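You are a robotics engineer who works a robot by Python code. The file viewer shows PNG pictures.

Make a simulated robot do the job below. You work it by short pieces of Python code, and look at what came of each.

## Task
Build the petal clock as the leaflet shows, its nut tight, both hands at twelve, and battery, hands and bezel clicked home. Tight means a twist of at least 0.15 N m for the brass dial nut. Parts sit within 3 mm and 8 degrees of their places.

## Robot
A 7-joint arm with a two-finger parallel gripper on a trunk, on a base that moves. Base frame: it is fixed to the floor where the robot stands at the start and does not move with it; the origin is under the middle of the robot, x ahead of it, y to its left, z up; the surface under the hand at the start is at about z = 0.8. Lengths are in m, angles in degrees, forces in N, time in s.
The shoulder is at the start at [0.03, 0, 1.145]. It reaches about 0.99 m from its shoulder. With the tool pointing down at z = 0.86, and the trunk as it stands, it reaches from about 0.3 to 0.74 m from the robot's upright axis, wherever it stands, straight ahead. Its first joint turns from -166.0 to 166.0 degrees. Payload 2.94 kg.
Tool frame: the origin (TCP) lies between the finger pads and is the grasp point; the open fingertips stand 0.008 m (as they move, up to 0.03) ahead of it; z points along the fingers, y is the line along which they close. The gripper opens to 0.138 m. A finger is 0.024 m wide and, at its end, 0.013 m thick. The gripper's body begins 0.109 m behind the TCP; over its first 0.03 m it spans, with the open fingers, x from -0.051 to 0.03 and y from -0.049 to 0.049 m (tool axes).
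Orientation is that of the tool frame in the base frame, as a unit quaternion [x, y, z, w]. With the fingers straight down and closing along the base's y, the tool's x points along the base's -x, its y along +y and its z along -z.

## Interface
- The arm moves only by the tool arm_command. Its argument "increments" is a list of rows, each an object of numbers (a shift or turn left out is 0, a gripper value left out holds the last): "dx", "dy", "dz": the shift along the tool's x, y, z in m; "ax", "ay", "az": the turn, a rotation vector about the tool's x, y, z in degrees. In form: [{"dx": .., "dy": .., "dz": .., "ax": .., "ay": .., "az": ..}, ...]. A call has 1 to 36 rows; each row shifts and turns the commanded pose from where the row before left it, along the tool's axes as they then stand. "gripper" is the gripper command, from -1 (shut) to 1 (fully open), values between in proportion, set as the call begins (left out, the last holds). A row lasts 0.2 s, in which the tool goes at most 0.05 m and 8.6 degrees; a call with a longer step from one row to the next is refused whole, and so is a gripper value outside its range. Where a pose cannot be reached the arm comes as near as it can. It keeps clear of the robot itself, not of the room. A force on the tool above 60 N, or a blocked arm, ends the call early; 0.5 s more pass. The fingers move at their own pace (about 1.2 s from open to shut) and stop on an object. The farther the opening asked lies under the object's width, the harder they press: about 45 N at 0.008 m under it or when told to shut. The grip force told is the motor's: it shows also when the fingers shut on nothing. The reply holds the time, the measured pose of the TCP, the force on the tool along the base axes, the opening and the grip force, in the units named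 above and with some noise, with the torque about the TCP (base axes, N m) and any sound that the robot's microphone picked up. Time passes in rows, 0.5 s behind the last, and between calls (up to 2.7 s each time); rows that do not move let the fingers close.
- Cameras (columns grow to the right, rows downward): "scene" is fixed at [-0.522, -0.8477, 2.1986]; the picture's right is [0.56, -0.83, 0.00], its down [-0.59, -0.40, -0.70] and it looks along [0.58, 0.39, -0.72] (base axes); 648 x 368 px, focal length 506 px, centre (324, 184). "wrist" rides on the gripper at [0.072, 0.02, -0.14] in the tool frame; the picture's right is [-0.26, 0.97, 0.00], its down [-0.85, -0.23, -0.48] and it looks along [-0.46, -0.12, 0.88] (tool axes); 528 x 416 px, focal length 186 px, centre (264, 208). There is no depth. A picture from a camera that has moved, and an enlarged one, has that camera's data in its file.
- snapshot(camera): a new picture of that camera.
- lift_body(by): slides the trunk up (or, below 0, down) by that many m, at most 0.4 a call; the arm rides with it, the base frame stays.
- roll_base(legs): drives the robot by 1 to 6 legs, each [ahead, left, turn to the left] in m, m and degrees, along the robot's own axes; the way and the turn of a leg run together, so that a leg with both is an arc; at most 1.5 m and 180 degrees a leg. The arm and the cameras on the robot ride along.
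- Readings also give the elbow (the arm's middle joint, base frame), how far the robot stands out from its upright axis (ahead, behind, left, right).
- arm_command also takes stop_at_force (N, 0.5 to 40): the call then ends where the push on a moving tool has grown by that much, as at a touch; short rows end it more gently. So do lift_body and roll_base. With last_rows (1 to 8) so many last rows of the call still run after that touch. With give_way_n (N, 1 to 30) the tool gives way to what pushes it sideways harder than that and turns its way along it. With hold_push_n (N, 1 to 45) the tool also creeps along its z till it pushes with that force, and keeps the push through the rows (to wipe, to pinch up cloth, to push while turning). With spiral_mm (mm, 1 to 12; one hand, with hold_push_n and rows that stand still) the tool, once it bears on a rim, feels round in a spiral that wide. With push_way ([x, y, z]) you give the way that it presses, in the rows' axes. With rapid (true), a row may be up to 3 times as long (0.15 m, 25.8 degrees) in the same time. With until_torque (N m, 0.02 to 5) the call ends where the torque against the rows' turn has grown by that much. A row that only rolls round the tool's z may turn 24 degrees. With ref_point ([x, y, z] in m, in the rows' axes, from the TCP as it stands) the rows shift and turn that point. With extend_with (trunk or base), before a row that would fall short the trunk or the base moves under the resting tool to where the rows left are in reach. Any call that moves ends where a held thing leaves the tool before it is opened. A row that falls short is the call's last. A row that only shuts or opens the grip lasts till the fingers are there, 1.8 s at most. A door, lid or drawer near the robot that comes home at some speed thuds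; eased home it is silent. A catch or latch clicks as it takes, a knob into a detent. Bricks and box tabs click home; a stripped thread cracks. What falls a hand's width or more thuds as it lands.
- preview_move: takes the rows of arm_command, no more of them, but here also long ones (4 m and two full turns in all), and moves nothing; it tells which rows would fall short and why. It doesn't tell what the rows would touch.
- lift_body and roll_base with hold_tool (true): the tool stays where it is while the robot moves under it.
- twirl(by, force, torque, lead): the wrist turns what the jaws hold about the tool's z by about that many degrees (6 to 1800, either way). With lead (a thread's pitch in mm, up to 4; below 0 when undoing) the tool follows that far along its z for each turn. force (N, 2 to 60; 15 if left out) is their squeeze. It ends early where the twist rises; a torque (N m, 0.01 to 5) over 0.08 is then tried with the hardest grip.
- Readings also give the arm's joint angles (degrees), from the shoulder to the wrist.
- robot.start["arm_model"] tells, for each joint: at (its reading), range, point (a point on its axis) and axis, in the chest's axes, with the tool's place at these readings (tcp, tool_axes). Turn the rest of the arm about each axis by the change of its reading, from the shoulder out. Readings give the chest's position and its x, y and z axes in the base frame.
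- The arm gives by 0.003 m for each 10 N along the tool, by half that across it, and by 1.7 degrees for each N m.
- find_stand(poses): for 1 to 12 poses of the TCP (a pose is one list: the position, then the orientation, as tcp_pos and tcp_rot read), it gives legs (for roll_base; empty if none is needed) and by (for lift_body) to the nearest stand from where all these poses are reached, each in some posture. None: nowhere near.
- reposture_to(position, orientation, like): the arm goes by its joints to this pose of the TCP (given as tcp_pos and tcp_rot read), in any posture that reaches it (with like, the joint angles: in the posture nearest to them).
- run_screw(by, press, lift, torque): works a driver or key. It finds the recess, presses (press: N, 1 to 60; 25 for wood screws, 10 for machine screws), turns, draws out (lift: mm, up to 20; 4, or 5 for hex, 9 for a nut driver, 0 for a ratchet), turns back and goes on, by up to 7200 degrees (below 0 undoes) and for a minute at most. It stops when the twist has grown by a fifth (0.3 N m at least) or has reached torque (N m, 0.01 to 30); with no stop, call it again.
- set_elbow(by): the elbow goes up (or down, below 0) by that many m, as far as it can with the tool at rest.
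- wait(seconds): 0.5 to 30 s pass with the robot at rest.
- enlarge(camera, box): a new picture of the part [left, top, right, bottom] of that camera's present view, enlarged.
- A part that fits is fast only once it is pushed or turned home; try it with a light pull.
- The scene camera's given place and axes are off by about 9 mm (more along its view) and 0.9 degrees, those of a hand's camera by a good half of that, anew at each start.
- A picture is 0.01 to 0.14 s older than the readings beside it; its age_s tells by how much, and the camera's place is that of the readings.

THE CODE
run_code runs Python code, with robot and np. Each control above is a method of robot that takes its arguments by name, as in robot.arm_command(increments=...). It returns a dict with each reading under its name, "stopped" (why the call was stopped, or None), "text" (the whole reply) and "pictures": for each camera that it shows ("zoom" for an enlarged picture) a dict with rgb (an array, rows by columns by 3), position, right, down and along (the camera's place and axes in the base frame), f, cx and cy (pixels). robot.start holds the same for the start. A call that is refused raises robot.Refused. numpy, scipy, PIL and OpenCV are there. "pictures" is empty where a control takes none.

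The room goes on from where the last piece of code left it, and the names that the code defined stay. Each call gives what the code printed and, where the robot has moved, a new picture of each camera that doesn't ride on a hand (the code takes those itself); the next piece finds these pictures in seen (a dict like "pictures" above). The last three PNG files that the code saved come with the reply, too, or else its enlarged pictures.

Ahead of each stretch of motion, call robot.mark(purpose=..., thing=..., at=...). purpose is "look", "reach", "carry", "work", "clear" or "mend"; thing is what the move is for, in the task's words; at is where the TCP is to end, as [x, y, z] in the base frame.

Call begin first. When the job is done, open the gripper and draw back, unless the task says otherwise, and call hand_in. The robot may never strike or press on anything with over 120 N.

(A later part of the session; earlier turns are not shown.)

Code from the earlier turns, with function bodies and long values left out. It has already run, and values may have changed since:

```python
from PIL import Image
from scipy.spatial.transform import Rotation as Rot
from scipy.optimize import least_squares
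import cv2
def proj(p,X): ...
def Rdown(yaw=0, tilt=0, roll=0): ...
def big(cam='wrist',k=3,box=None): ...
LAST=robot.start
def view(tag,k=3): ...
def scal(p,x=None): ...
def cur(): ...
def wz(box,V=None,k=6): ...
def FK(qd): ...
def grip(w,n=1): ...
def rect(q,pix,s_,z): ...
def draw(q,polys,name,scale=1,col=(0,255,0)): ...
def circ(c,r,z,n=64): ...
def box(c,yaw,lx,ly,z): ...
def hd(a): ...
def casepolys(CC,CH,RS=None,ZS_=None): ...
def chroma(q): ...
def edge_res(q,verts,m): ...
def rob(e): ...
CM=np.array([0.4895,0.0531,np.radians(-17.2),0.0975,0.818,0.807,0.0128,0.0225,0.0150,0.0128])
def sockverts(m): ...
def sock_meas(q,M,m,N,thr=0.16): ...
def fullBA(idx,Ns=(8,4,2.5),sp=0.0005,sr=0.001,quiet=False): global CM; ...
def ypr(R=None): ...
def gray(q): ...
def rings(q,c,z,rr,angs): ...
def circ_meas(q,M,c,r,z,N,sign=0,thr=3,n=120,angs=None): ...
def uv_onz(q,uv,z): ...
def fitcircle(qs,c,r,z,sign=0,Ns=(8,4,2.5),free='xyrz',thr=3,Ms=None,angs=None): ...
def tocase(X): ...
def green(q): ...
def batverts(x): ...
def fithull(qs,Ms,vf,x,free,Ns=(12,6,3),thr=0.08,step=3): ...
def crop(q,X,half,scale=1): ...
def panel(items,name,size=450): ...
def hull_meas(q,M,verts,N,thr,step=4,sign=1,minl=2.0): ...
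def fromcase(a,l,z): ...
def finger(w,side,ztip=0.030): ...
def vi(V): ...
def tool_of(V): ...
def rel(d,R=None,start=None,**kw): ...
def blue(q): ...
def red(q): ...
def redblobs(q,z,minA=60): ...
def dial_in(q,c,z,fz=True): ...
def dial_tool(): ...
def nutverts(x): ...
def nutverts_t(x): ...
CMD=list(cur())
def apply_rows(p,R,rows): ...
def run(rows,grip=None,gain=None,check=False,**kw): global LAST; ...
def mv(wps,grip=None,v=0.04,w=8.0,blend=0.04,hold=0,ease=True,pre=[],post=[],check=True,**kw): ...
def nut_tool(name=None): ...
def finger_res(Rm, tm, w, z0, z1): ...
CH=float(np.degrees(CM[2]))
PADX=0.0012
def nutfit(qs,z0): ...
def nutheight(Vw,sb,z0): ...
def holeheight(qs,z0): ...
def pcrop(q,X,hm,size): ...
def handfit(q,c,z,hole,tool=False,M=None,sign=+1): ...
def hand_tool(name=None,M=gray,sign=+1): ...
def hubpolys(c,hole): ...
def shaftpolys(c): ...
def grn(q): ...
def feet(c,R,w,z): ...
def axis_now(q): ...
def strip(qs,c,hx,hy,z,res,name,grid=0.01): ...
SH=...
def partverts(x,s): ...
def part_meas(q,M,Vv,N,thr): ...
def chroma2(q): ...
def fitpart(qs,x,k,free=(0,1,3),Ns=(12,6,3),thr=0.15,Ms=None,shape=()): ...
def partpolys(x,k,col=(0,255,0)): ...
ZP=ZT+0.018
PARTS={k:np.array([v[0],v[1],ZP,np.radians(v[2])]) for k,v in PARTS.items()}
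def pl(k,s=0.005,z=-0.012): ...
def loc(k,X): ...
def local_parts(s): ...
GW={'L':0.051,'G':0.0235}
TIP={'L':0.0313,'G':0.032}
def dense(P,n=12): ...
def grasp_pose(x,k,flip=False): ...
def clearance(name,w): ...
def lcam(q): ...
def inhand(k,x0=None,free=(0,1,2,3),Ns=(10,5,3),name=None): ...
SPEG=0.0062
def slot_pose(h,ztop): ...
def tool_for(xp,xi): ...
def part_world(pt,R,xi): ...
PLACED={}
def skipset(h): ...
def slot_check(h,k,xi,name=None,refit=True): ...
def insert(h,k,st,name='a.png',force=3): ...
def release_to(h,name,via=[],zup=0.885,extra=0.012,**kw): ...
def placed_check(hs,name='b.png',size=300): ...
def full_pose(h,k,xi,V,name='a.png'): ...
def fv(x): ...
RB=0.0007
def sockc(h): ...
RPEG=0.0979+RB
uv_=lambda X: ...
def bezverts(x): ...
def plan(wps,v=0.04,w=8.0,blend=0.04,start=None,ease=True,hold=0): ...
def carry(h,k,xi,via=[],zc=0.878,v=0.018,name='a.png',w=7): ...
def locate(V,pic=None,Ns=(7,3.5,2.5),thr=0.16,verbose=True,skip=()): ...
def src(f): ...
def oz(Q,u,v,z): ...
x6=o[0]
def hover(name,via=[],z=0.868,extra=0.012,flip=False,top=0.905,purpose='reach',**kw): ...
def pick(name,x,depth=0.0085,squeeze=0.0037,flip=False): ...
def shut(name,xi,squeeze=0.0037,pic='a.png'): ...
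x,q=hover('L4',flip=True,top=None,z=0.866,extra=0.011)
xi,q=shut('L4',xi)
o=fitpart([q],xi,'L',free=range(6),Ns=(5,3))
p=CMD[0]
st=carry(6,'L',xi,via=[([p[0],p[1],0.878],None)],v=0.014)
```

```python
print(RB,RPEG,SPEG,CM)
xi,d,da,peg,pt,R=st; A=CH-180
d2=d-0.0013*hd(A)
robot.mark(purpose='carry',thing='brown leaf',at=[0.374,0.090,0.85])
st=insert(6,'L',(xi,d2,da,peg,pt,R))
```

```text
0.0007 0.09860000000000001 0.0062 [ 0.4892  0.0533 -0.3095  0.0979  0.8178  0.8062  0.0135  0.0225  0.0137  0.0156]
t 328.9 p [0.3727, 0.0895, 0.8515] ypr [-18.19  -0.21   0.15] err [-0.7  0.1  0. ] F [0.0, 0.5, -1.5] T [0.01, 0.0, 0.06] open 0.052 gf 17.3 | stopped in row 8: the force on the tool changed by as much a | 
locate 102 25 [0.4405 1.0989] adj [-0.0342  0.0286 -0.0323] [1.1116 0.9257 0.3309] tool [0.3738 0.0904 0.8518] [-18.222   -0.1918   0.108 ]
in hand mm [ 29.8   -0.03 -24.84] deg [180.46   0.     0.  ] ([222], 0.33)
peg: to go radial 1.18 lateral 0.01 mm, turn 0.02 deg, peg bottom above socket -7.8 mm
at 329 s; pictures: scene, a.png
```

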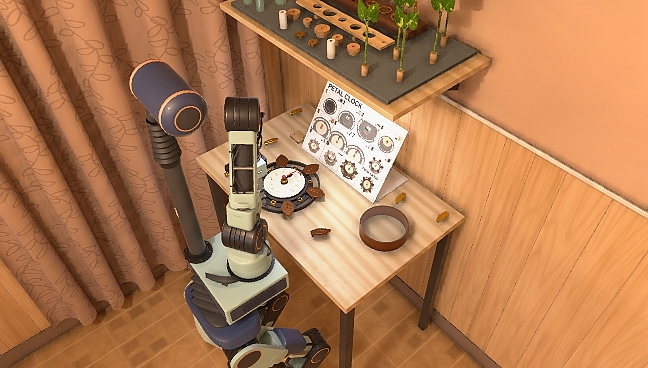

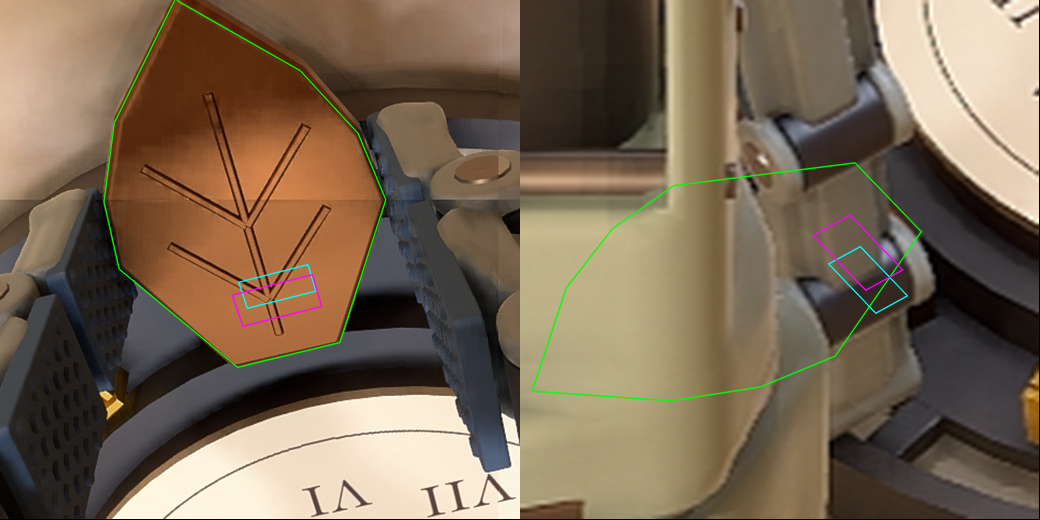

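```python
def letgo(h,zup=0.885):
    PLACED[h]=True; p=CMD[0]; robot.mark(purpose='clear',thing='brown leaf' if h%2==0 else 'gold petal',at=[p[0],p[1],zup])
    r=mv([([p[0],p[1],p[2]+0.018],None)],grip=GW['L' if h%2==0 else 'G']+0.010,v=0.012,pre=[dict(dz=0.0)],ease=False,gain=0)
    p=CMD[0]; return [([p[0],p[1],zup],None)]
via=letgo(6)
a6=np.degrees(x6[3]); R6=Rdown(a6)
def at6(y,z): return [*(x6[:2]+0.030*hd(a6)+y*hd(a6+90)-R6.apply([PADX,0,0])[:2]),z]
robot.mark(purpose='mend',thing='leaning brown leaf',at=at6(0.015,0.866))
r=mv(via+[(at6(0.015,0.89),R6),(at6(0.015,0.868),R6)],grip=0.063,blend=0.03)
V=view('over L6',k=1); q=wz([195,120,355,275],k=5); S2=scal(big('scene',6,[300,205,345,245]))
o=fitpart([q,S2],x6,'L',free=range(6),Ns=(10,6,3)); print(o[0][:3],np.degrees(o[0][3:]),o[2:])
pt,R=tool_of(V)
pol=partpolys(o[0],'L')+feet(pt+R.apply([PADX,0,0]),R,0.063,0.829)
panel([(q,x6[:3]+[0.02,-0.02,0],0.06,pol),(S2,x6[:3]+[0.02,-0.02,0],0.06,pol)],'a.png',600)
placed_check([6,4],'b.png')
```

```text
t 330.1 p [0.3733, 0.0892, 0.8725] ypr [-18.19  -0.21   0.15] err [-0.1 -0.2  3. ] F [-0.2, 1.0, 0.0] T [0.0, 0.02, -0.03] open 0.0607 gf 0.0 |  | 
t 332.3 p [0.3841, -0.1758, 0.8687] ypr [-47.54   0.1   -0.05] err [-2.4  0.1  0.7] F [0.4, 0.9, 0.9] T [-0.06, -0.01, 0.0] open 0.0632 gf 0.1 |  | 
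[ 0.354  -0.1622  0.8164] [-46.0746 -30.3253   0.9393] ([165, 62], 0.26)
slot 6 radial -1.4 lateral 0.5 mm, turn -1.6 deg ([19], 0.18)
slot 4 radial -1.1 lateral 0.1 mm, turn 0.9 deg ([57], 0.42)
at 332 s; pictures: scene, a.png, b.png
```

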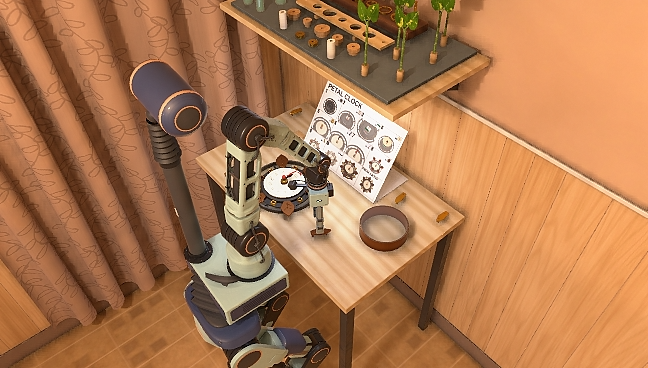

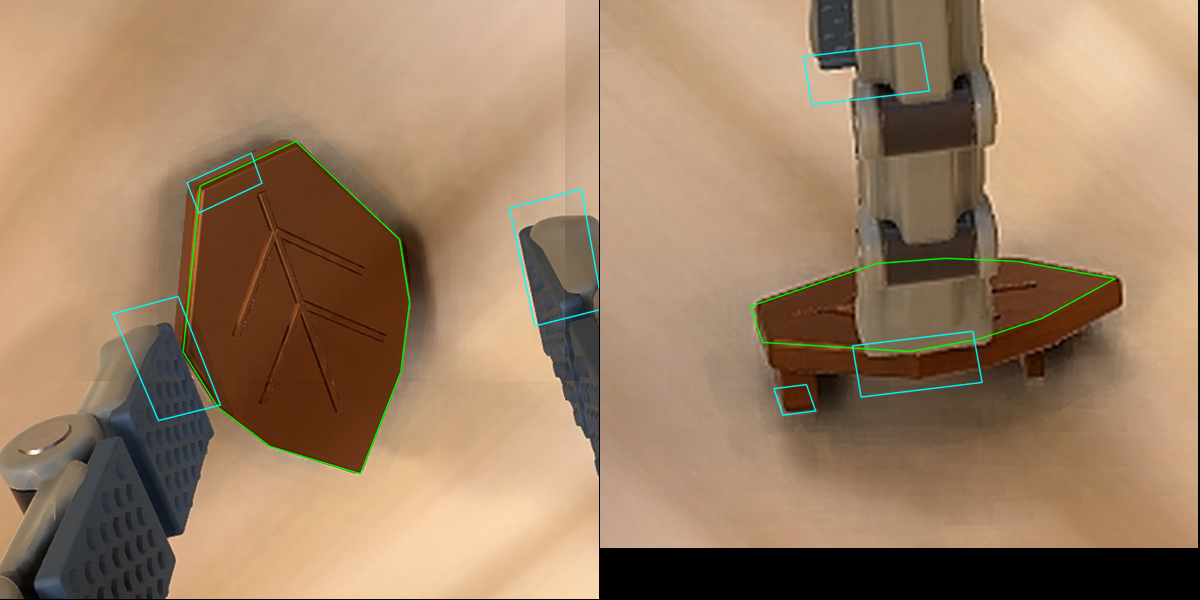

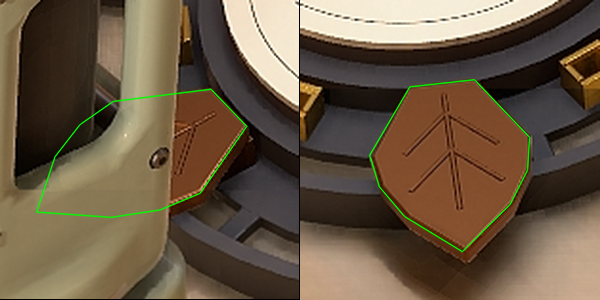

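```python
x6=o[0]; a6=np.degrees(x6[3]); R6=Rdown(a6)
robot.mark(purpose='mend',thing='leaning brown leaf',at=at6(0.005,0.8495))
r=mv([(at6(0.0165,0.8612),R6),(at6(0.012,0.8565),R6),(at6(0.008,0.852),R6),(at6(0.005,0.8495),R6)],v=0.004,blend=0.003,ease=False,stop_at_force=5,hold=1)
V=view('righted',k=1); q=wz([195,120,355,275],k=5); S2=scal(big('scene',6,[300,205,345,245]))
x0=np.r_[x6[:2]-0.009*hd(a6+90),ZP,x6[3],0,0]
o=fitpart([q,S2],x0,'L',free=range(6),Ns=(14,10,6,3)); print(o[0][:3],np.degrees(o[0][3:]),o[2:])
pol=partpolys(o[0],'L')
panel([(q,x6[:3]+[0.015,-0.025,0],0.06,pol),(S2,x6[:3]+[0.02,-0.02,0],0.06,pol)],'a.png',600)
```

```text
t 333.9 p [0.3805, -0.1807, 0.8488] ypr [-46.31  -0.05  -0.11] err [ 1.3  0.5 -0.7] F [0.3, -0.3, 0.0] T [-0.01, 0.01, 0.0] open 0.0632 gf 0.0 |  | 
[ 0.3478 -0.1692  0.8151] [-46.0751   4.4511   1.6215] ([159, 56], 0.36)
at 334 s; pictures: scene, a.png
```

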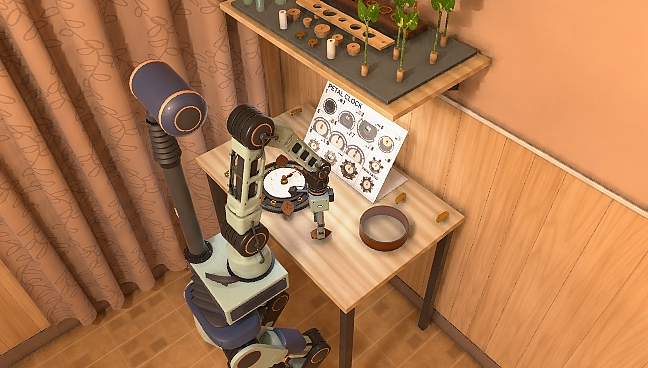

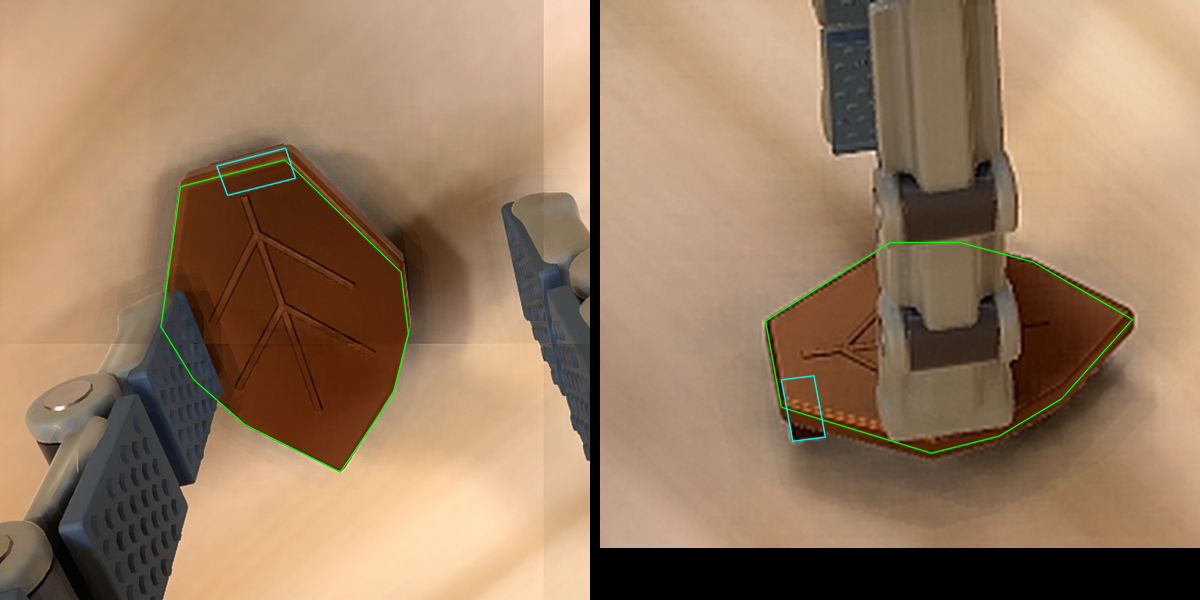

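```python
o=fitpart([q,S2],np.r_[o[0][:2],ZP,o[0][3]],'L',Ns=(6,3,2)); print(o[0][:3],np.degrees(o[0][3:]),o[2:])
x=o[0]; PARTS['L6']=x.copy()
c,R=grasp_pose(x,'L'); z=ZP-0.0085+TIP['L']; p=CMD[0]
robot.mark(purpose='reach',thing='brown leaf',at=[*c,z])
r=mv([([*(0.6*p[:2]+0.4*c),0.8525],R),([*c,0.8515],R),([*c,z],R)],v=0.007,blend=0.003,hold=1)
xi,q=inhand('L',name='a.png'); print('depth',(xi[2]+TIP['L'])*1000)
o=fitpart([q],xi,'L',free=range(6),Ns=(5,3)); print(o[0][:3]*1000,np.degrees(o[0][3:]),o[2:])
```

```text
[ 0.3481 -0.1686  0.8157] [-47.1098] ([112, 66], 0.37)
t 335.7 p [0.369, -0.1914, 0.8402] ypr [-47.13  -0.05  -0.1 ] err [-0.3  0.1  1.7] F [-1.3, 0.1, -0.4] T [0.0, 0.03, -0.02] open 0.0632 gf 0.0 |  | 
in hand mm [-30.71  -0.64 -25.79] deg [1.75 0.   0.  ] ([194], 0.46)
depth 5.50584677184085
[-30.5126  -0.7489 -26.081 ] [ 1.4012  3.8784 -0.2254] ([195], 0.28)
at 336 s; pictures: scene, a.png
```

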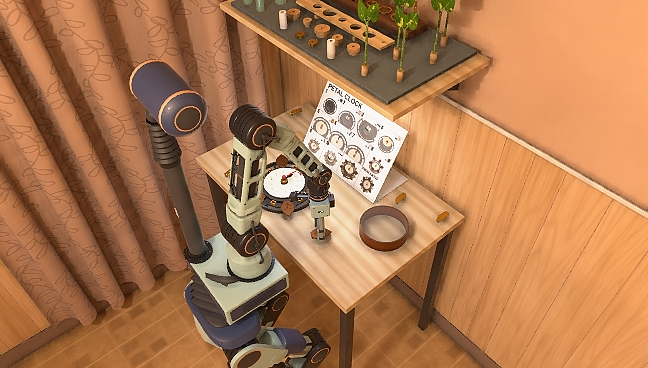

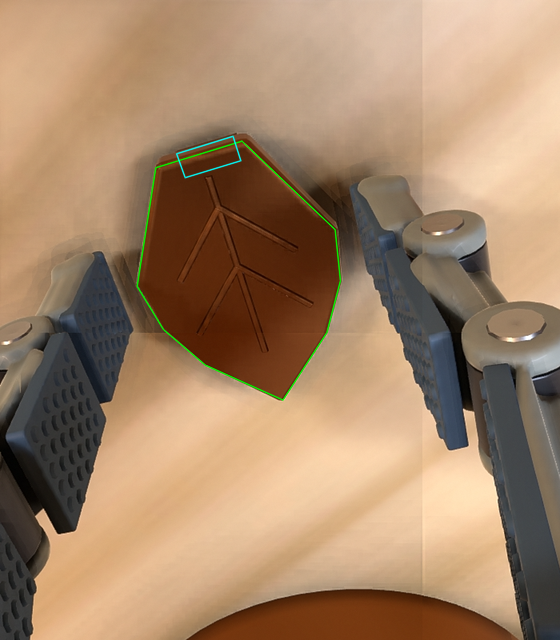

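```python
r=run([dict(dz=0.0012),dict(dz=0.0),dict(dz=0.0)],grip=GW['L']-0.0037,gain=0); PARTS.pop('L6')
xi,q=inhand('L',xi,name='a.png'); print('depth',(xi[2]+TIP['L'])*1000)
o=fitpart([q],xi,'L',free=range(6),Ns=(5,3)); print(o[0][:3]*1000,np.degrees(o[0][3:]),o[2:])
```

```text
t 336.4 p [0.3698, -0.1928, 0.8383] ypr [-47.13  -0.05  -0.1 ] err [ 0.6 -1.3  0.5] F [0.9, -0.1, -0.3] T [0.03, 0.02, 0.03] open 0.0521 gf 17.1 |  | mean force: [0.27, -0.45, 0.74]
in hand mm [-30.75  -1.42 -24.78] deg [1.89 0.   0.  ] ([192], 0.46)
depth 6.5218213561256295
[-30.6098  -1.4591 -24.5771] [1.4808 3.8419 0.1809] ([195], 0.23)
at 336 s; pictures: scene, a.png
```

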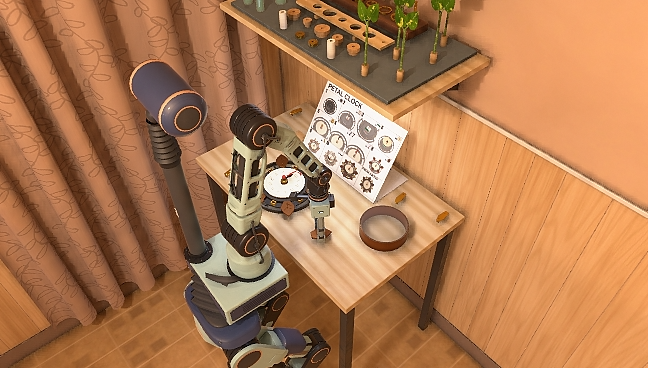

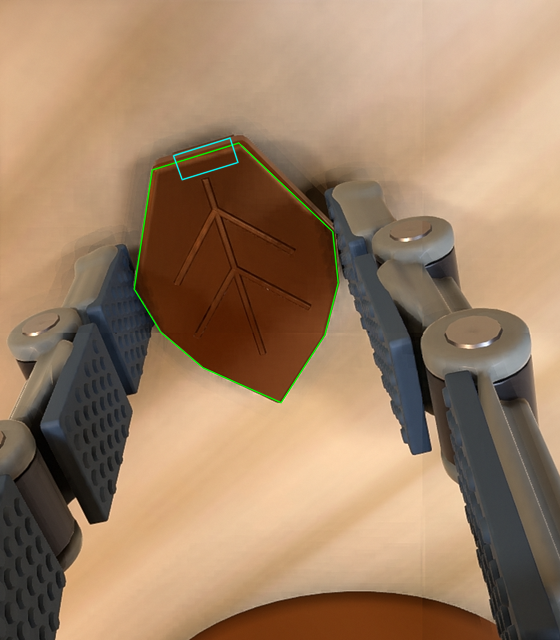

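```python
p=CMD[0]
st=carry(8,'L',xi,via=[([p[0],p[1],0.878],None),([0.378,0.07,0.878],Rdown(55))],v=0.0148)
```

```text
t 343.6 p [0.4631, 0.1715, 0.864] ypr [100.3   -0.15  -0.18] err [ 0.5 -2.1  0.4] F [0.0, 0.1, -0.5] T [-0.03, 0.02, -0.01] open 0.0519 gf 15.8 |  | 
locate 161 44 [0.5326 1.3844] adj [-0.0511 -0.1446 -0.1557] [0.5706 1.4483 0.2332] tool [0.4637 0.1729 0.8642] [100.1456  -0.0709  -0.3092]
in hand mm [-31.77  -1.51 -24.16] deg [3.07 0.   0.  ] ([170], 0.2)
peg: to go radial 1.87 lateral 0.95 mm, turn -0.95 deg, peg bottom above socket 5.2 mm
at 344 s; pictures: scene, a.png
```

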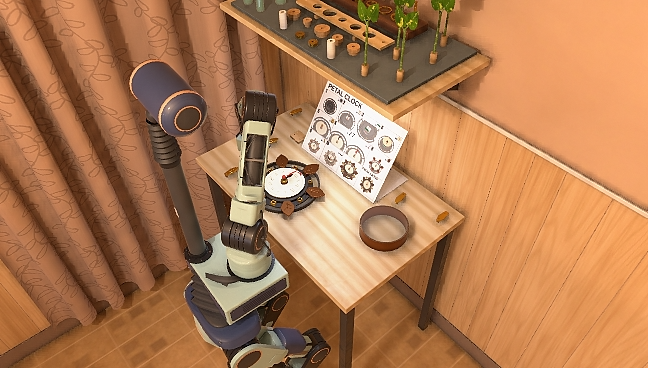

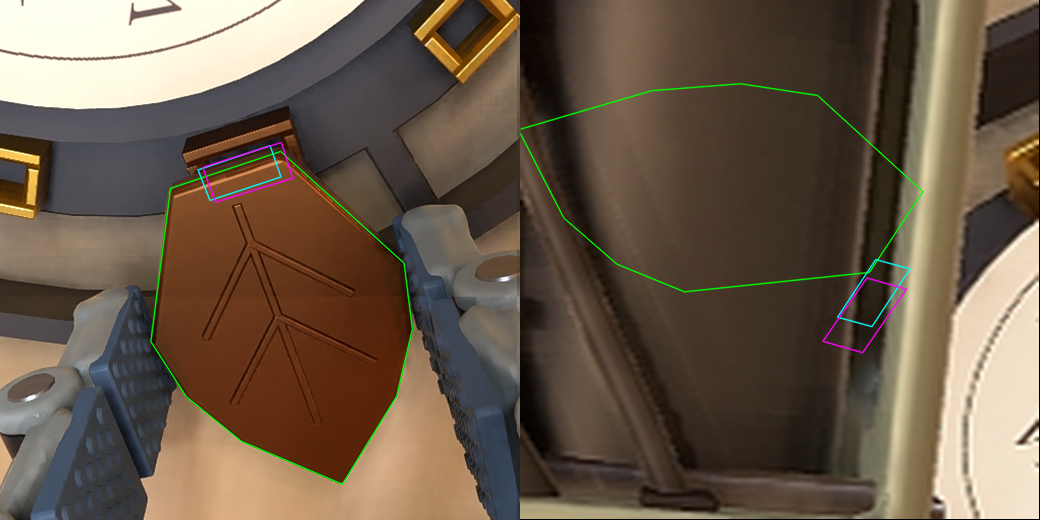

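```python
q_before=q
xi2,q2=inhand('L',st[0],Ns=(5,3))
a=np.asarray(q_before['rgb']); b=np.asarray(q2['rgb'])
Image.fromarray(np.hstack([a[120:560,100:500],b[120:560,100:500]])).resize((1600,880),Image.LANCZOS).save('a.png')
o=fitpart([q2],xi2,'L',free=range(6),Ns=(5,3)); print(o[0][:3]*1000,np.degrees(o[0][3:]),o[2:])
```

```text
in hand mm [-31.79  -1.51 -24.14] deg [3.07 0.   0.  ] ([166], 0.19)
[-31.7579  -1.4801 -23.9051] [ 3.0487 -0.1055  0.2856] ([170], 0.22)
at 344 s; pictures: a.png
```

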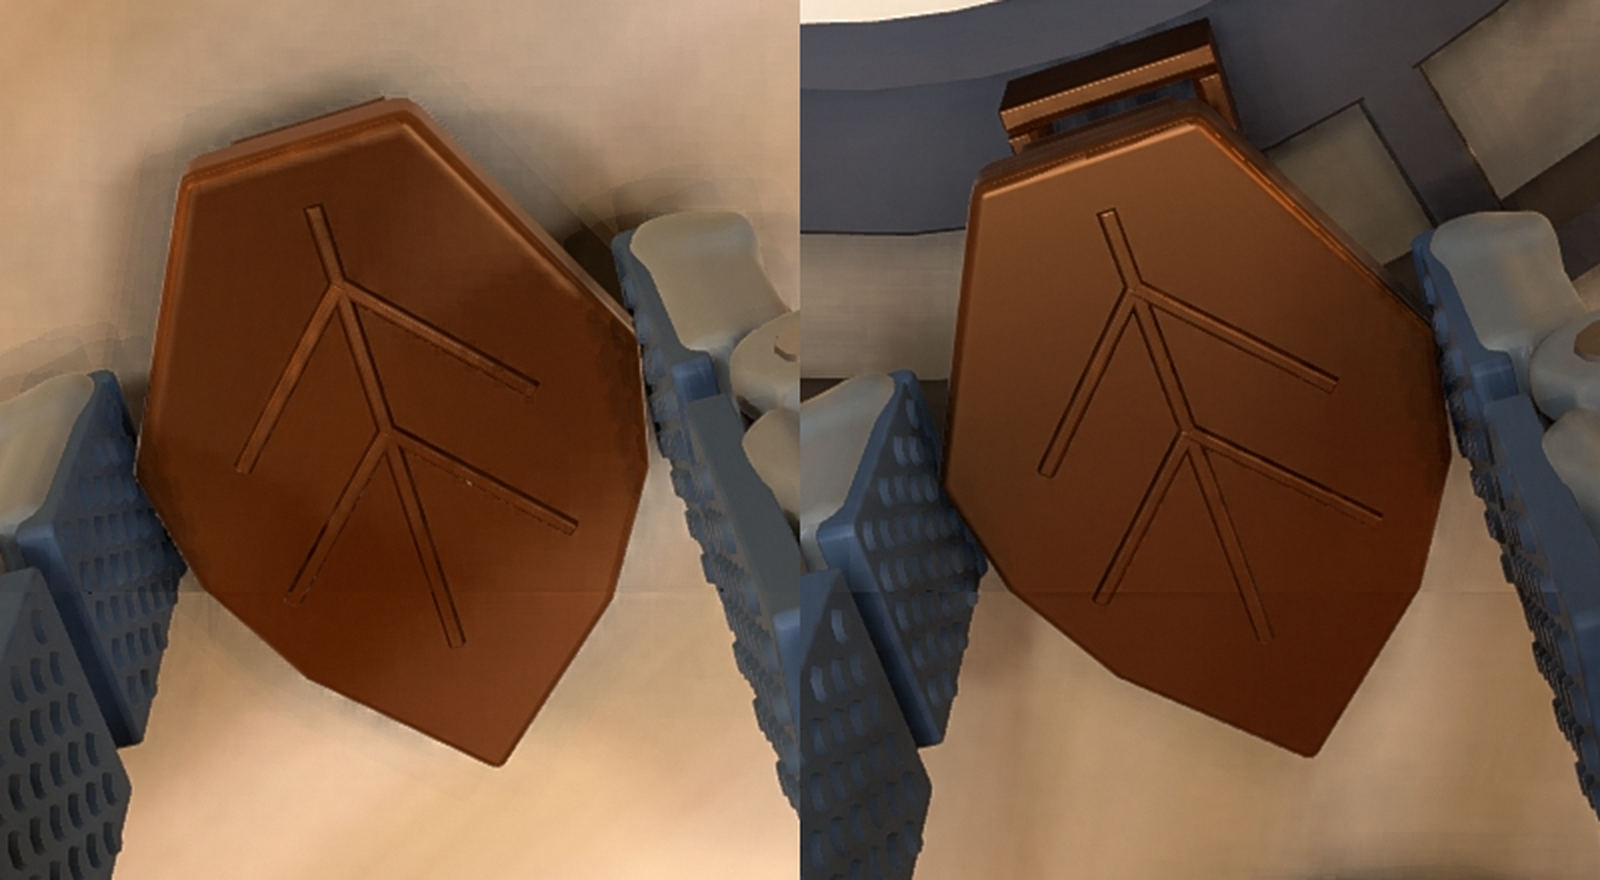

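```python
def track(qa,xa,qb,k,x0=None,shrink=0.86):
    def hp(q):
        g=np.log(np.asarray(q['rgb']).astype(np.float32).sum(2)+30); gx=cv2.Sobel(g,cv2.CV_32F,1,0); gy=cv2.Sobel(g,cv2.CV_32F,0,1); return cv2.GaussianBlur(np.sqrt(np.hypot(gx,gy)),(0,0),1.8)
    A,B=hp(qa),hp(qb); P=local_parts(SH[k])[:9,:2]; c=P.mean(0); poly=((P-c)*shrink+c).astype(np.float32)
    g=np.array([(a,b,0) for a in np.arange(0,0.075,0.0003) for b in np.arange(-0.026,0.026,0.0003) if cv2.pointPolygonTest(poly*1000,(a*1000,b*1000),False)>0])
    from scipy.ndimage import map_coordinates as mc
    def S(I,q,x):
        X=(Rot.from_euler('z',x[3])*Rot.from_rotvec([x[4],x[5],0])).apply(g)+x[:3]; uv=proj(q,X)-0.5; v=mc(I,[uv[:,1],uv[:,0]],order=1); return (v-v.mean())/v.std()
    a=S(A,qa,xa); x=np.array(xa if x0 is None else x0,float)
    out=[]
    for fr in ([0,1,2,3],[0,1,2,3,4,5]):
        def f(y):
            w=x.copy(); w[fr]=y; return S(B,qb,w)-a
        s=least_squares(f,x[fr],x_scale=np.array([1e-3,1e-3,1e-3,0.02,0.02,0.02])[fr],diff_step=None); x[fr]=s.x; out.append(x.copy())
        print('track mm',np.round(x[:3]*1000,2),'deg',np.round(np.degrees(x[3:]),2),'ncc',round(1-np.mean(s.fun**2)/2,3))
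    return out
print(xi[:3]*1000,np.degrees(xi[3:]))
x0=xi.copy(); x0[3]+=np.radians(1.7); x0[1]-=0.0007
xs=track(q_before,xi,q2,'L',x0)
for xx in xs:
    base,a,peg,Rp=part_world(st[4],st[5],xx); A=CH-240; d=sockc(8)[:2]-peg[:2]; print(d@hd(A)*1000,d@hd(A+90)*1000,(A-a+180)%360-180,(peg[2]-CM[4])*1000)
draw(q2,partpolys(xs[0],'L'),'a.png')
```

```text
[-30.7487  -1.4156 -24.7782] [1.8885 0.     0.    ]
track mm [-30.8   -2.38 -24.43] deg [3.98 0.   0.  ] ncc 0.95
track mm [-30.82  -2.42 -24.11] deg [4.07 0.15 0.54] ncc 0.95
0.9255322517023883 1.7562762537735426 -1.862085863456059 4.94931411943722
1.1101706051976101 1.7496188134762414 -1.945202556915774 5.215804803426871
at 344 s; pictures: a.png
```

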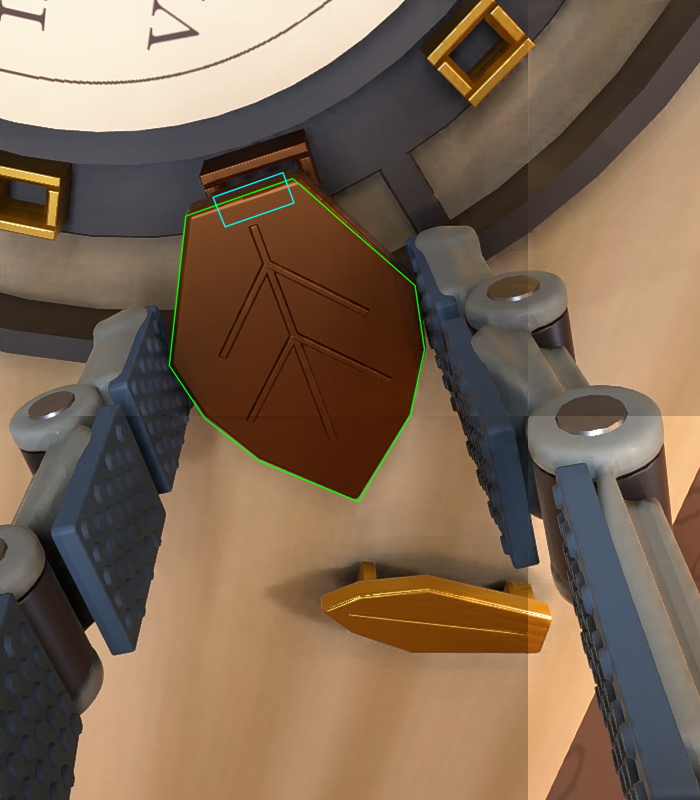

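```python
base,a,peg,Rp=part_world(st[4],st[5],xs[0]); A=CH-240
d=0.0010*hd(A)+0.0016*hd(A+90)
robot.mark(purpose='carry',thing='brown leaf',at=[0.463,0.173,0.85])
st=insert(8,'L',(xs[0],d,-1.7,peg,st[4],st[5]))
```

```text
t 346.1 p [0.4623, 0.1739, 0.85] ypr [98.92 -0.06 -0.25] err [0.5 0.2 0. ] F [0.6, 0.6, 0.9] T [0.02, 0.02, 0.03] open 0.0519 gf 16.6 | stopped in row 10: the force on the tool changed by as much  | 
locate 156 42 [0.4356 1.2343] adj [-0.0395 -0.1041 -0.0962] [ 0.3941  0.4917 -0.0674] tool [0.4627 0.1744 0.8499] [98.8256 -0.0068 -0.3454]
in hand mm [-31.73  -1.57 -24.35] deg [3.13 0.   0.  ] ([173], 0.2)
peg: to go radial 0.26 lateral -0.21 mm, turn 0.31 deg, peg bottom above socket -9.2 mm
at 346 s; pictures: scene, a.png
```

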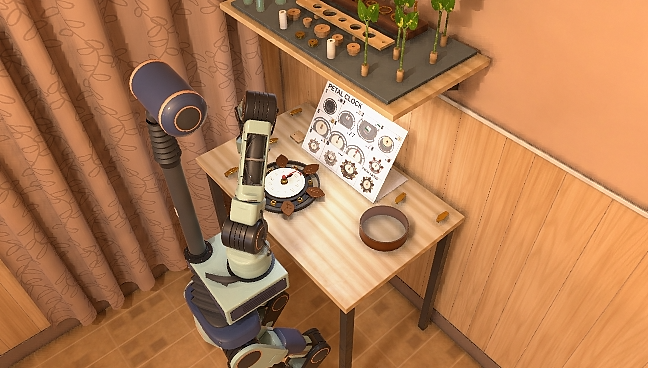

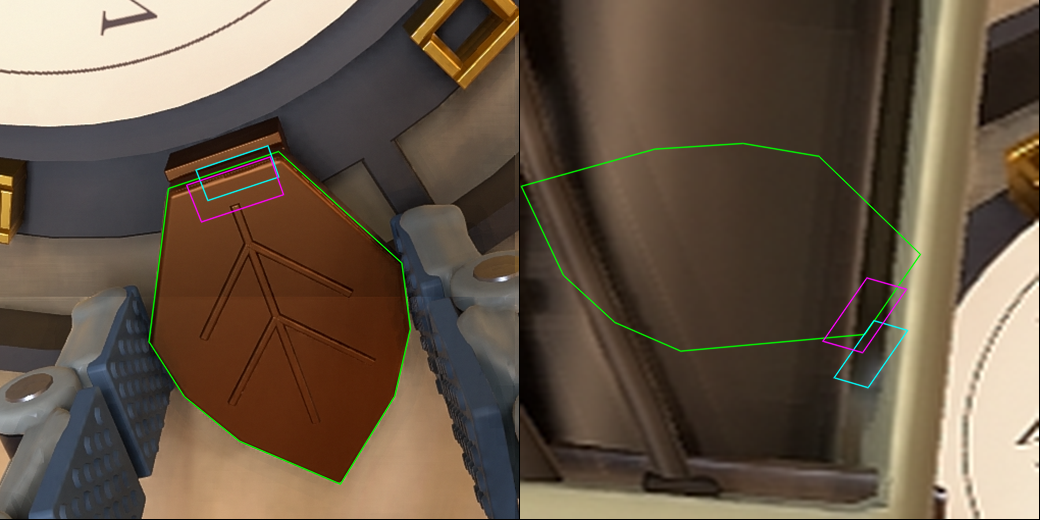

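```python
via=letgo(8)
x,q=hover('G1',via=via,extra=0.014,top=0.89)
o=fitpart([q],x,'G',Ns=(6,3),free=(0,1,3),shape=range(12)); print(o[0],np.round(o[1]*1000,1),np.round(SH['G']*1000,1),o[2:])
draw(q,partpolys(x,'G'),'a.png')
placed_check([6,8,10],'b.png')
```

```text
t 347.4 p [0.4623, 0.1732, 0.8665] ypr [98.92 -0.14 -0.34] err [ 0.5 -0.5 -1.5] F [0.7, 0.1, 0.7] T [0.01, 0.01, 0.02] open 0.0607 gf 0.0 |  | 
t 351.3 p [0.4381, 0.2723, 0.865] ypr [-13.89  -0.13  -0.1 ] err [ 0.2 -0.4 -3. ] F [0.3, 0.7, 0.3] T [-0.02, 0.02, -0.05] open 0.0376 gf 0.0 |  | 
G1 seen [0.4028 0.2819] -13.536114452096367 shift [-1.03    0.6605] ([144], 0.51)
[ 0.403   0.282   0.8157 -0.2404] [ 6.5 36.1 11.5 45.   9.  53.5  6.7 63.   3.1  9.7  4.   3.3] [ 6.2 35.1 11.7 45.   9.1 54.9  6.4 63.8  3.1  9.7  4.   5.7] ([144], 0.1)
slot 6 radial -1.3 lateral 4.5 mm, turn -7.9 deg ([31], 0.56)
slot 8 radial -1.3 lateral 1.7 mm, turn -3.2 deg ([40], 0.3)
slot 10 radial 0.2 lateral 0.3 mm, turn -0.6 deg ([44], 0.23)
at 351 s; pictures: scene, a.png, b.png
```

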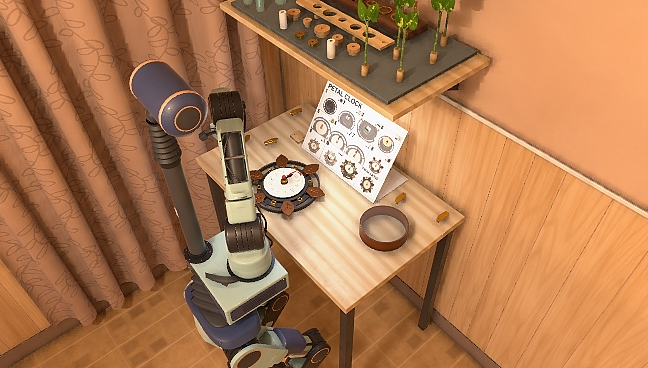

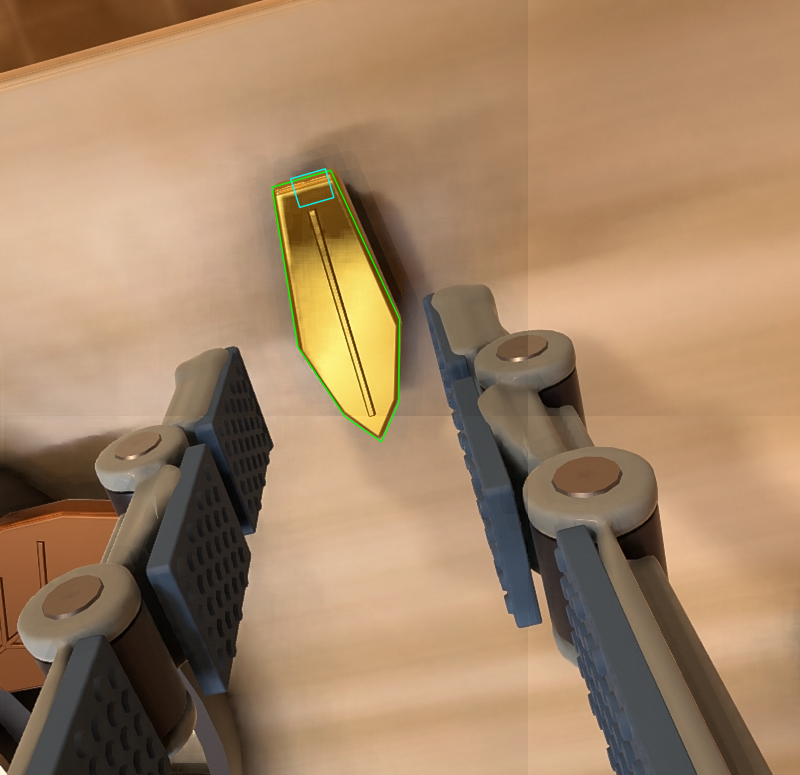

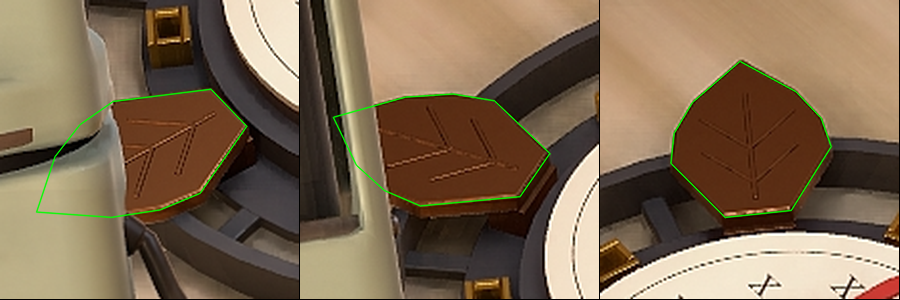

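```python
PARTS['G1']=x.copy()
xi,q=pick('G1',x)
print('kinematic z',ZP-LAST['tcp_pos'][2])
draw(q,partpolys(xi,'G'),'a.png',1.3)
```

```text
t 352.7 p [0.4374, 0.2729, 0.8377] ypr [-13.78  -0.13  -0.1 ] err [ 0.4 -0.8 -1.5] F [-0.3, 0.0, -0.4] T [-0.01, -0.01, 0.0] open 0.0376 gf 0.0 |  | 
in hand mm [-33.45  -0.34 -24.39] deg [0.53 0.   0.  ] ([161], 0.48)
plate top above tips 7.6
kinematic z -0.02200000000000002
at 353 s; pictures: scene, a.png
```

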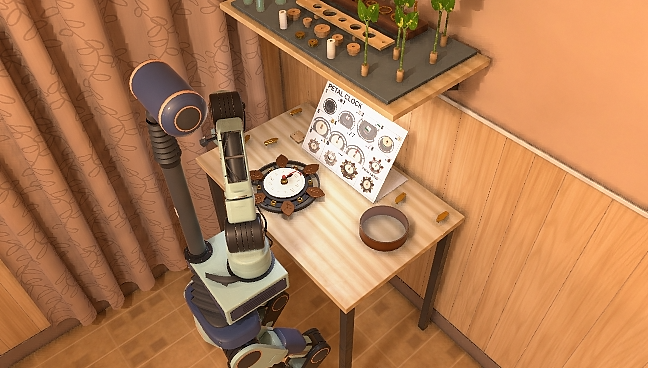

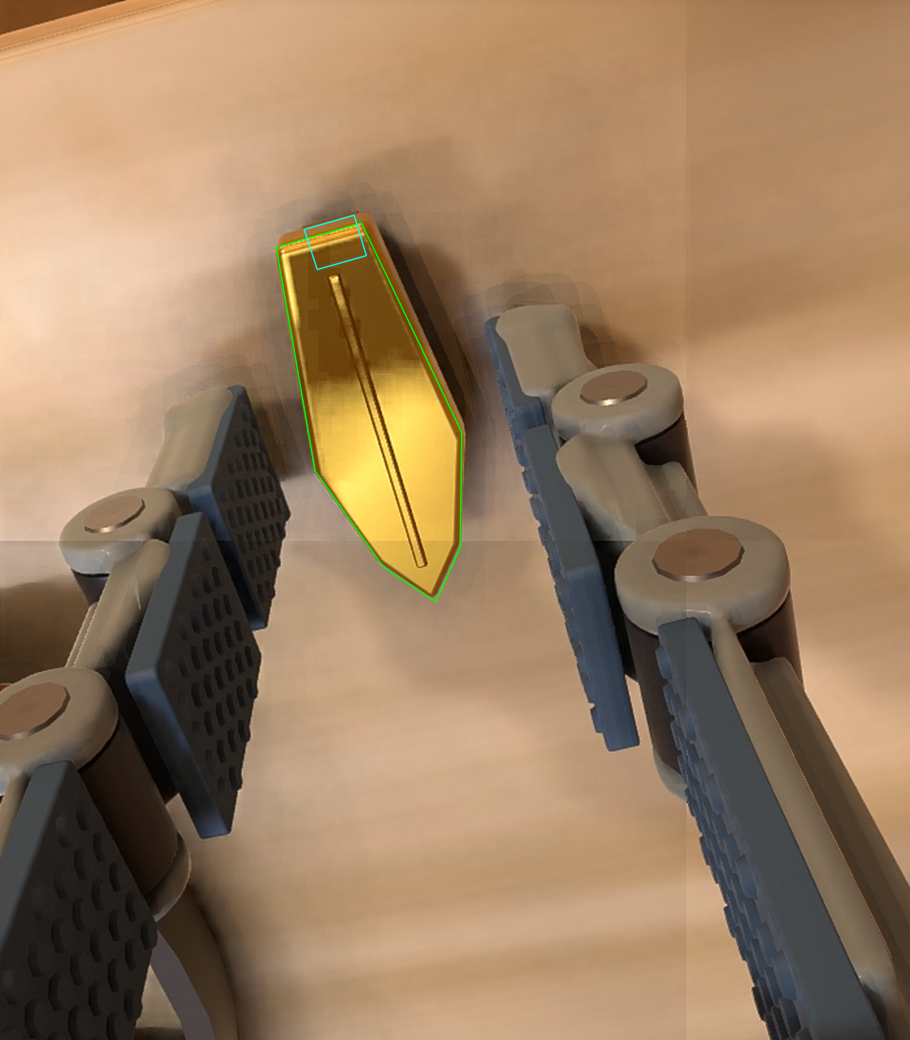

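```python
xi,q=shut('G1',xi,squeeze=0.0038)
Image.fromarray(np.asarray(q['rgb'])[130:500,170:440]).resize((810,1110),Image.LANCZOS).save('b.png')
```

```text
t 353.8 p [0.4375, 0.2729, 0.8377] ypr [-13.78  -0.13  -0.1 ] err [ 0.4 -0.6 -1. ] F [-0.3, -0.7, 0.3] T [-0.02, -0.01, 0.0] open 0.024 gf 17.3 |  | mean force: [-0.09, 0.03, -0.1]
in hand mm [-33.87  -0.43 -24.68] deg [0.14 0.   0.  ] ([146], 0.52)
at 354 s; pictures: scene, a.png, b.png
```

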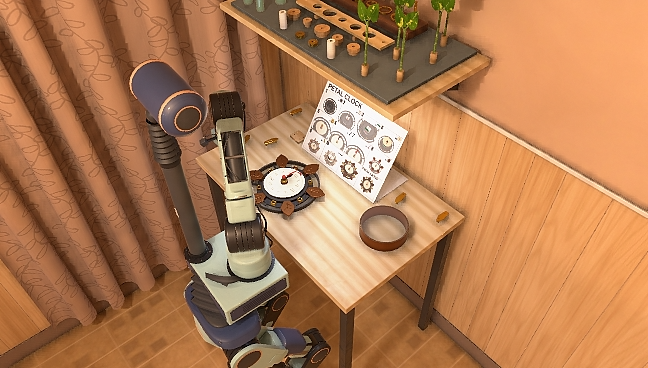

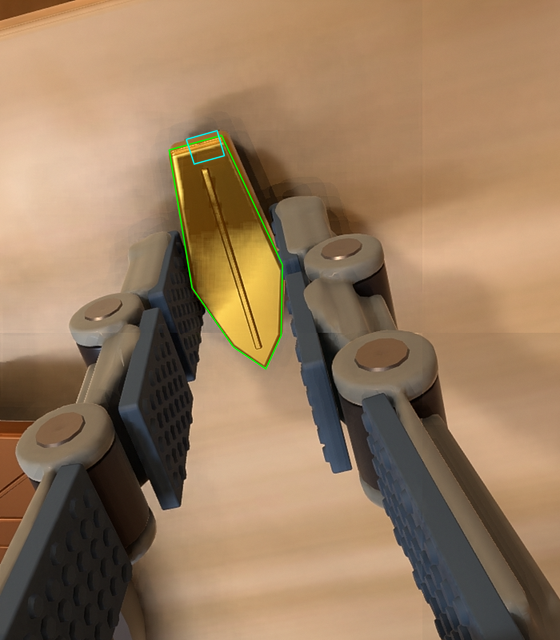

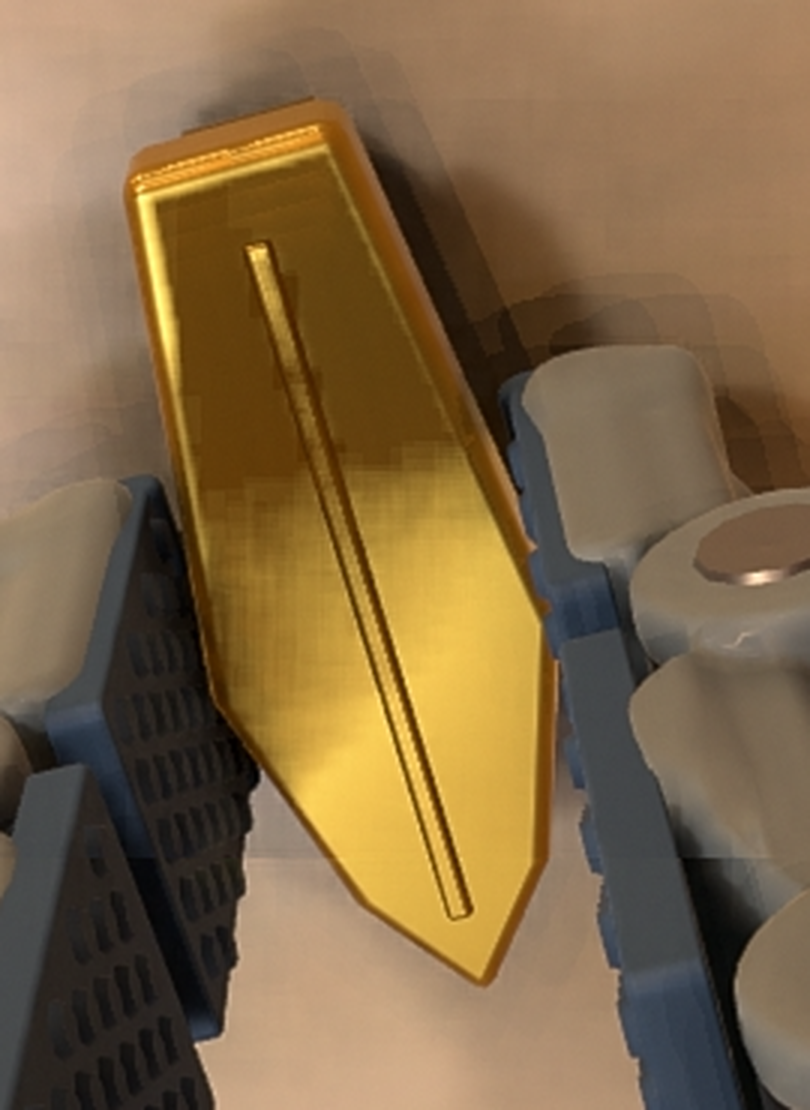

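```python
pts={'bl':(125,190),'br':(335,130),'wl':(218,705),'wr':(548,620),'nl':(362,903),'nr':(549,862),'tip':(484,988),'v0':(257,243),'v1':(461,916)}
for z0 in (-0.0228,-0.0247):
    print(z0,{n:np.round(oz(q,170+u/3,130+v/3,z0-(0.001 if n[0]!='v' else -0.0003))[:2]*1000,1).tolist() for n,(u,v) in pts.items()})
    print('peg',[np.round(oz(q,170+u/3,130+v/3,z0-0.018)[:2]*1000,1).tolist() for u,v in ((183,131),(315,97))])
    print('base bottom',[np.round(oz(q,170+u/3,130+v/3,z0-0.0055)[:2]*1000,1).tolist() for u,v in ((140,150),(328,99))])
# same for the leaf picture
print('leaf', [np.round(oz(q_before,100+u/2,120+v/2,-0.0235-0.018)[:2]*1000,1).tolist() for u,v in ((232,142),(385,97))],[np.round(oz(q_before,100+u/2,120+v/2,-0.0235-0.0055)[:2]*1000,1).tolist() for u,v in ((193,158),(402,98))])
```

```text
-0.0228 {'bl': [-33.1, -6.8], 'br': [-33.2, 6.5], 'wl': [2.2, -11.7], 'wr': [2.0, 11.0], 'nl': [19.7, -6.7], 'nr': [20.0, 6.7], 'tip': [28.9, -0.3], 'v0': [-28.1, 0.1], 'v1': [21.8, -0.1]}
peg [[-31.2, -4.6], [-31.0, 4.4]]
base bottom [[-34.0, -5.9], [-33.9, 6.2]]
-0.0247 {'bl': [-32.5, -7.1], 'br': [-32.6, 6.3], 'wl': [3.1, -12.1], 'wr': [3.0, 10.9], 'nl': [20.8, -7.0], 'nr': [21.2, 6.5], 'tip': [30.1, -0.5], 'v0': [-27.5, -0.1], 'v1': [23.0, -0.4]}
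peg [[-30.7, -4.9], [-30.5, 4.2]]
base bottom [[-33.5, -6.2], [-33.4, 6.1]]
leaf [[-28.4, -8.7], [-28.7, 7.4]] [[-31.4, -10.7], [-31.6, 9.7]]
at 354 s; pictures: none, as the robot has not moved
```

```python
xi=np.array([-0.0333,-0.0001,-0.0245,0,0,0]); XG=xi.copy(); QG=q
def carry2(h,k,xi,via=[],zc=0.878,v=0.0145,w=7,dr=0):
    xp=slot_pose(h,CM[4]+0.021); xp[:2]+=dr*hd(CH-30*h)
    tp,R=tool_for(xp,xi); robot.mark(purpose='carry',thing='brown leaf' if k=='L' else 'gold petal',at=[tp[0],tp[1],tp[2]-0.014])
    rows=plan(via+[([tp[0],tp[1],zc],R),(tp,R)],v,w,0.025,start=tuple(CMD),hold=1,ease='soft'); print(len(rows),'rows')
    for part in ([rows] if len(rows)<=36 else [rows[:len(rows)//2],rows[len(rows)//2:]]):
        r=run(part,check=True)
        if r['stopped']: raise RuntimeError(r['stopped'])
def check2(h,k,xi,qa,dr=0,name='a.png'):
    V=view('slot%d'%h); pt,R=locate(V,skip=skipset(h)); _,qb=inhand(k,xi,Ns=(5,3))
    xs=track(qa,xi,qb,k,shrink=0.97); xn=xs[0]
    base,a,peg,Rp=part_world(pt,R,xn); A=CH-30*h; d=sockc(h)[:2]+dr*hd(A)-peg[:2]; da=(A-a+180)%360-180
    print('peg: to go radial %.2f lateral %.2f mm, turn %.2f deg, peg bottom above socket %.1f mm'%(d@hd(A)*1000,d@hd(A+90)*1000,da,(peg[2]-CM[4])*1000))
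    qw=wz([205,110,345,260],V,k=6); Vv=Rp.apply(local_parts(SH[k]))+base
    pol=[Vv[:9],(Vv[22:],(0,255,255)),(box(sockc(h),A,0.0077,0.0167 if k=='L' else 0.0097,CM[4]),(255,0,255))]
    panel([(qw,base+np.r_[0.025*hd(A),-0.004],0.05,pol),(qw,sockc(h),0.018,[])],name,600)
    return xn,d,da,peg,pt,R
p=CMD[0]
carry2(7,'G',xi,via=[([p[0],p[1],0.878],Rdown(-5))],w=8)
st=check2(7,'G',xi,QG)
```

```text
26 rows
t 359.1 p [0.404, 0.1457, 0.8638] ypr [132.35   0.     0.  ] err [-0.6 -0.6  0.5] F [0.0, -0.7, -0.3] T [0.04, 0.0, 0.0] open 0.024 gf 17.1 |  | 
locate 100 38 [0.4979 0.8435] adj [-0.0915 -0.1226 -0.0454] [ 0.2208  0.8444 -0.0514] tool [0.4042 0.1465 0.8637] [132.3088   0.1502  -0.029 ]
in hand mm [-34.46  -0.27 -23.78] deg [0.12 0.   0.  ] ([145], 0.66)
track mm [-34.    -0.4  -23.45] deg [0.54 0.   0.  ] ncc 0.861
track mm [-33.88  -0.56 -24.44] deg [ 0.72 -0.94 -1.12] ncc 0.861
peg: to go radial 0.40 lateral 0.22 mm, turn -0.59 deg, peg bottom above socket 5.5 mm
at 359 s; pictures: scene, a.png
```

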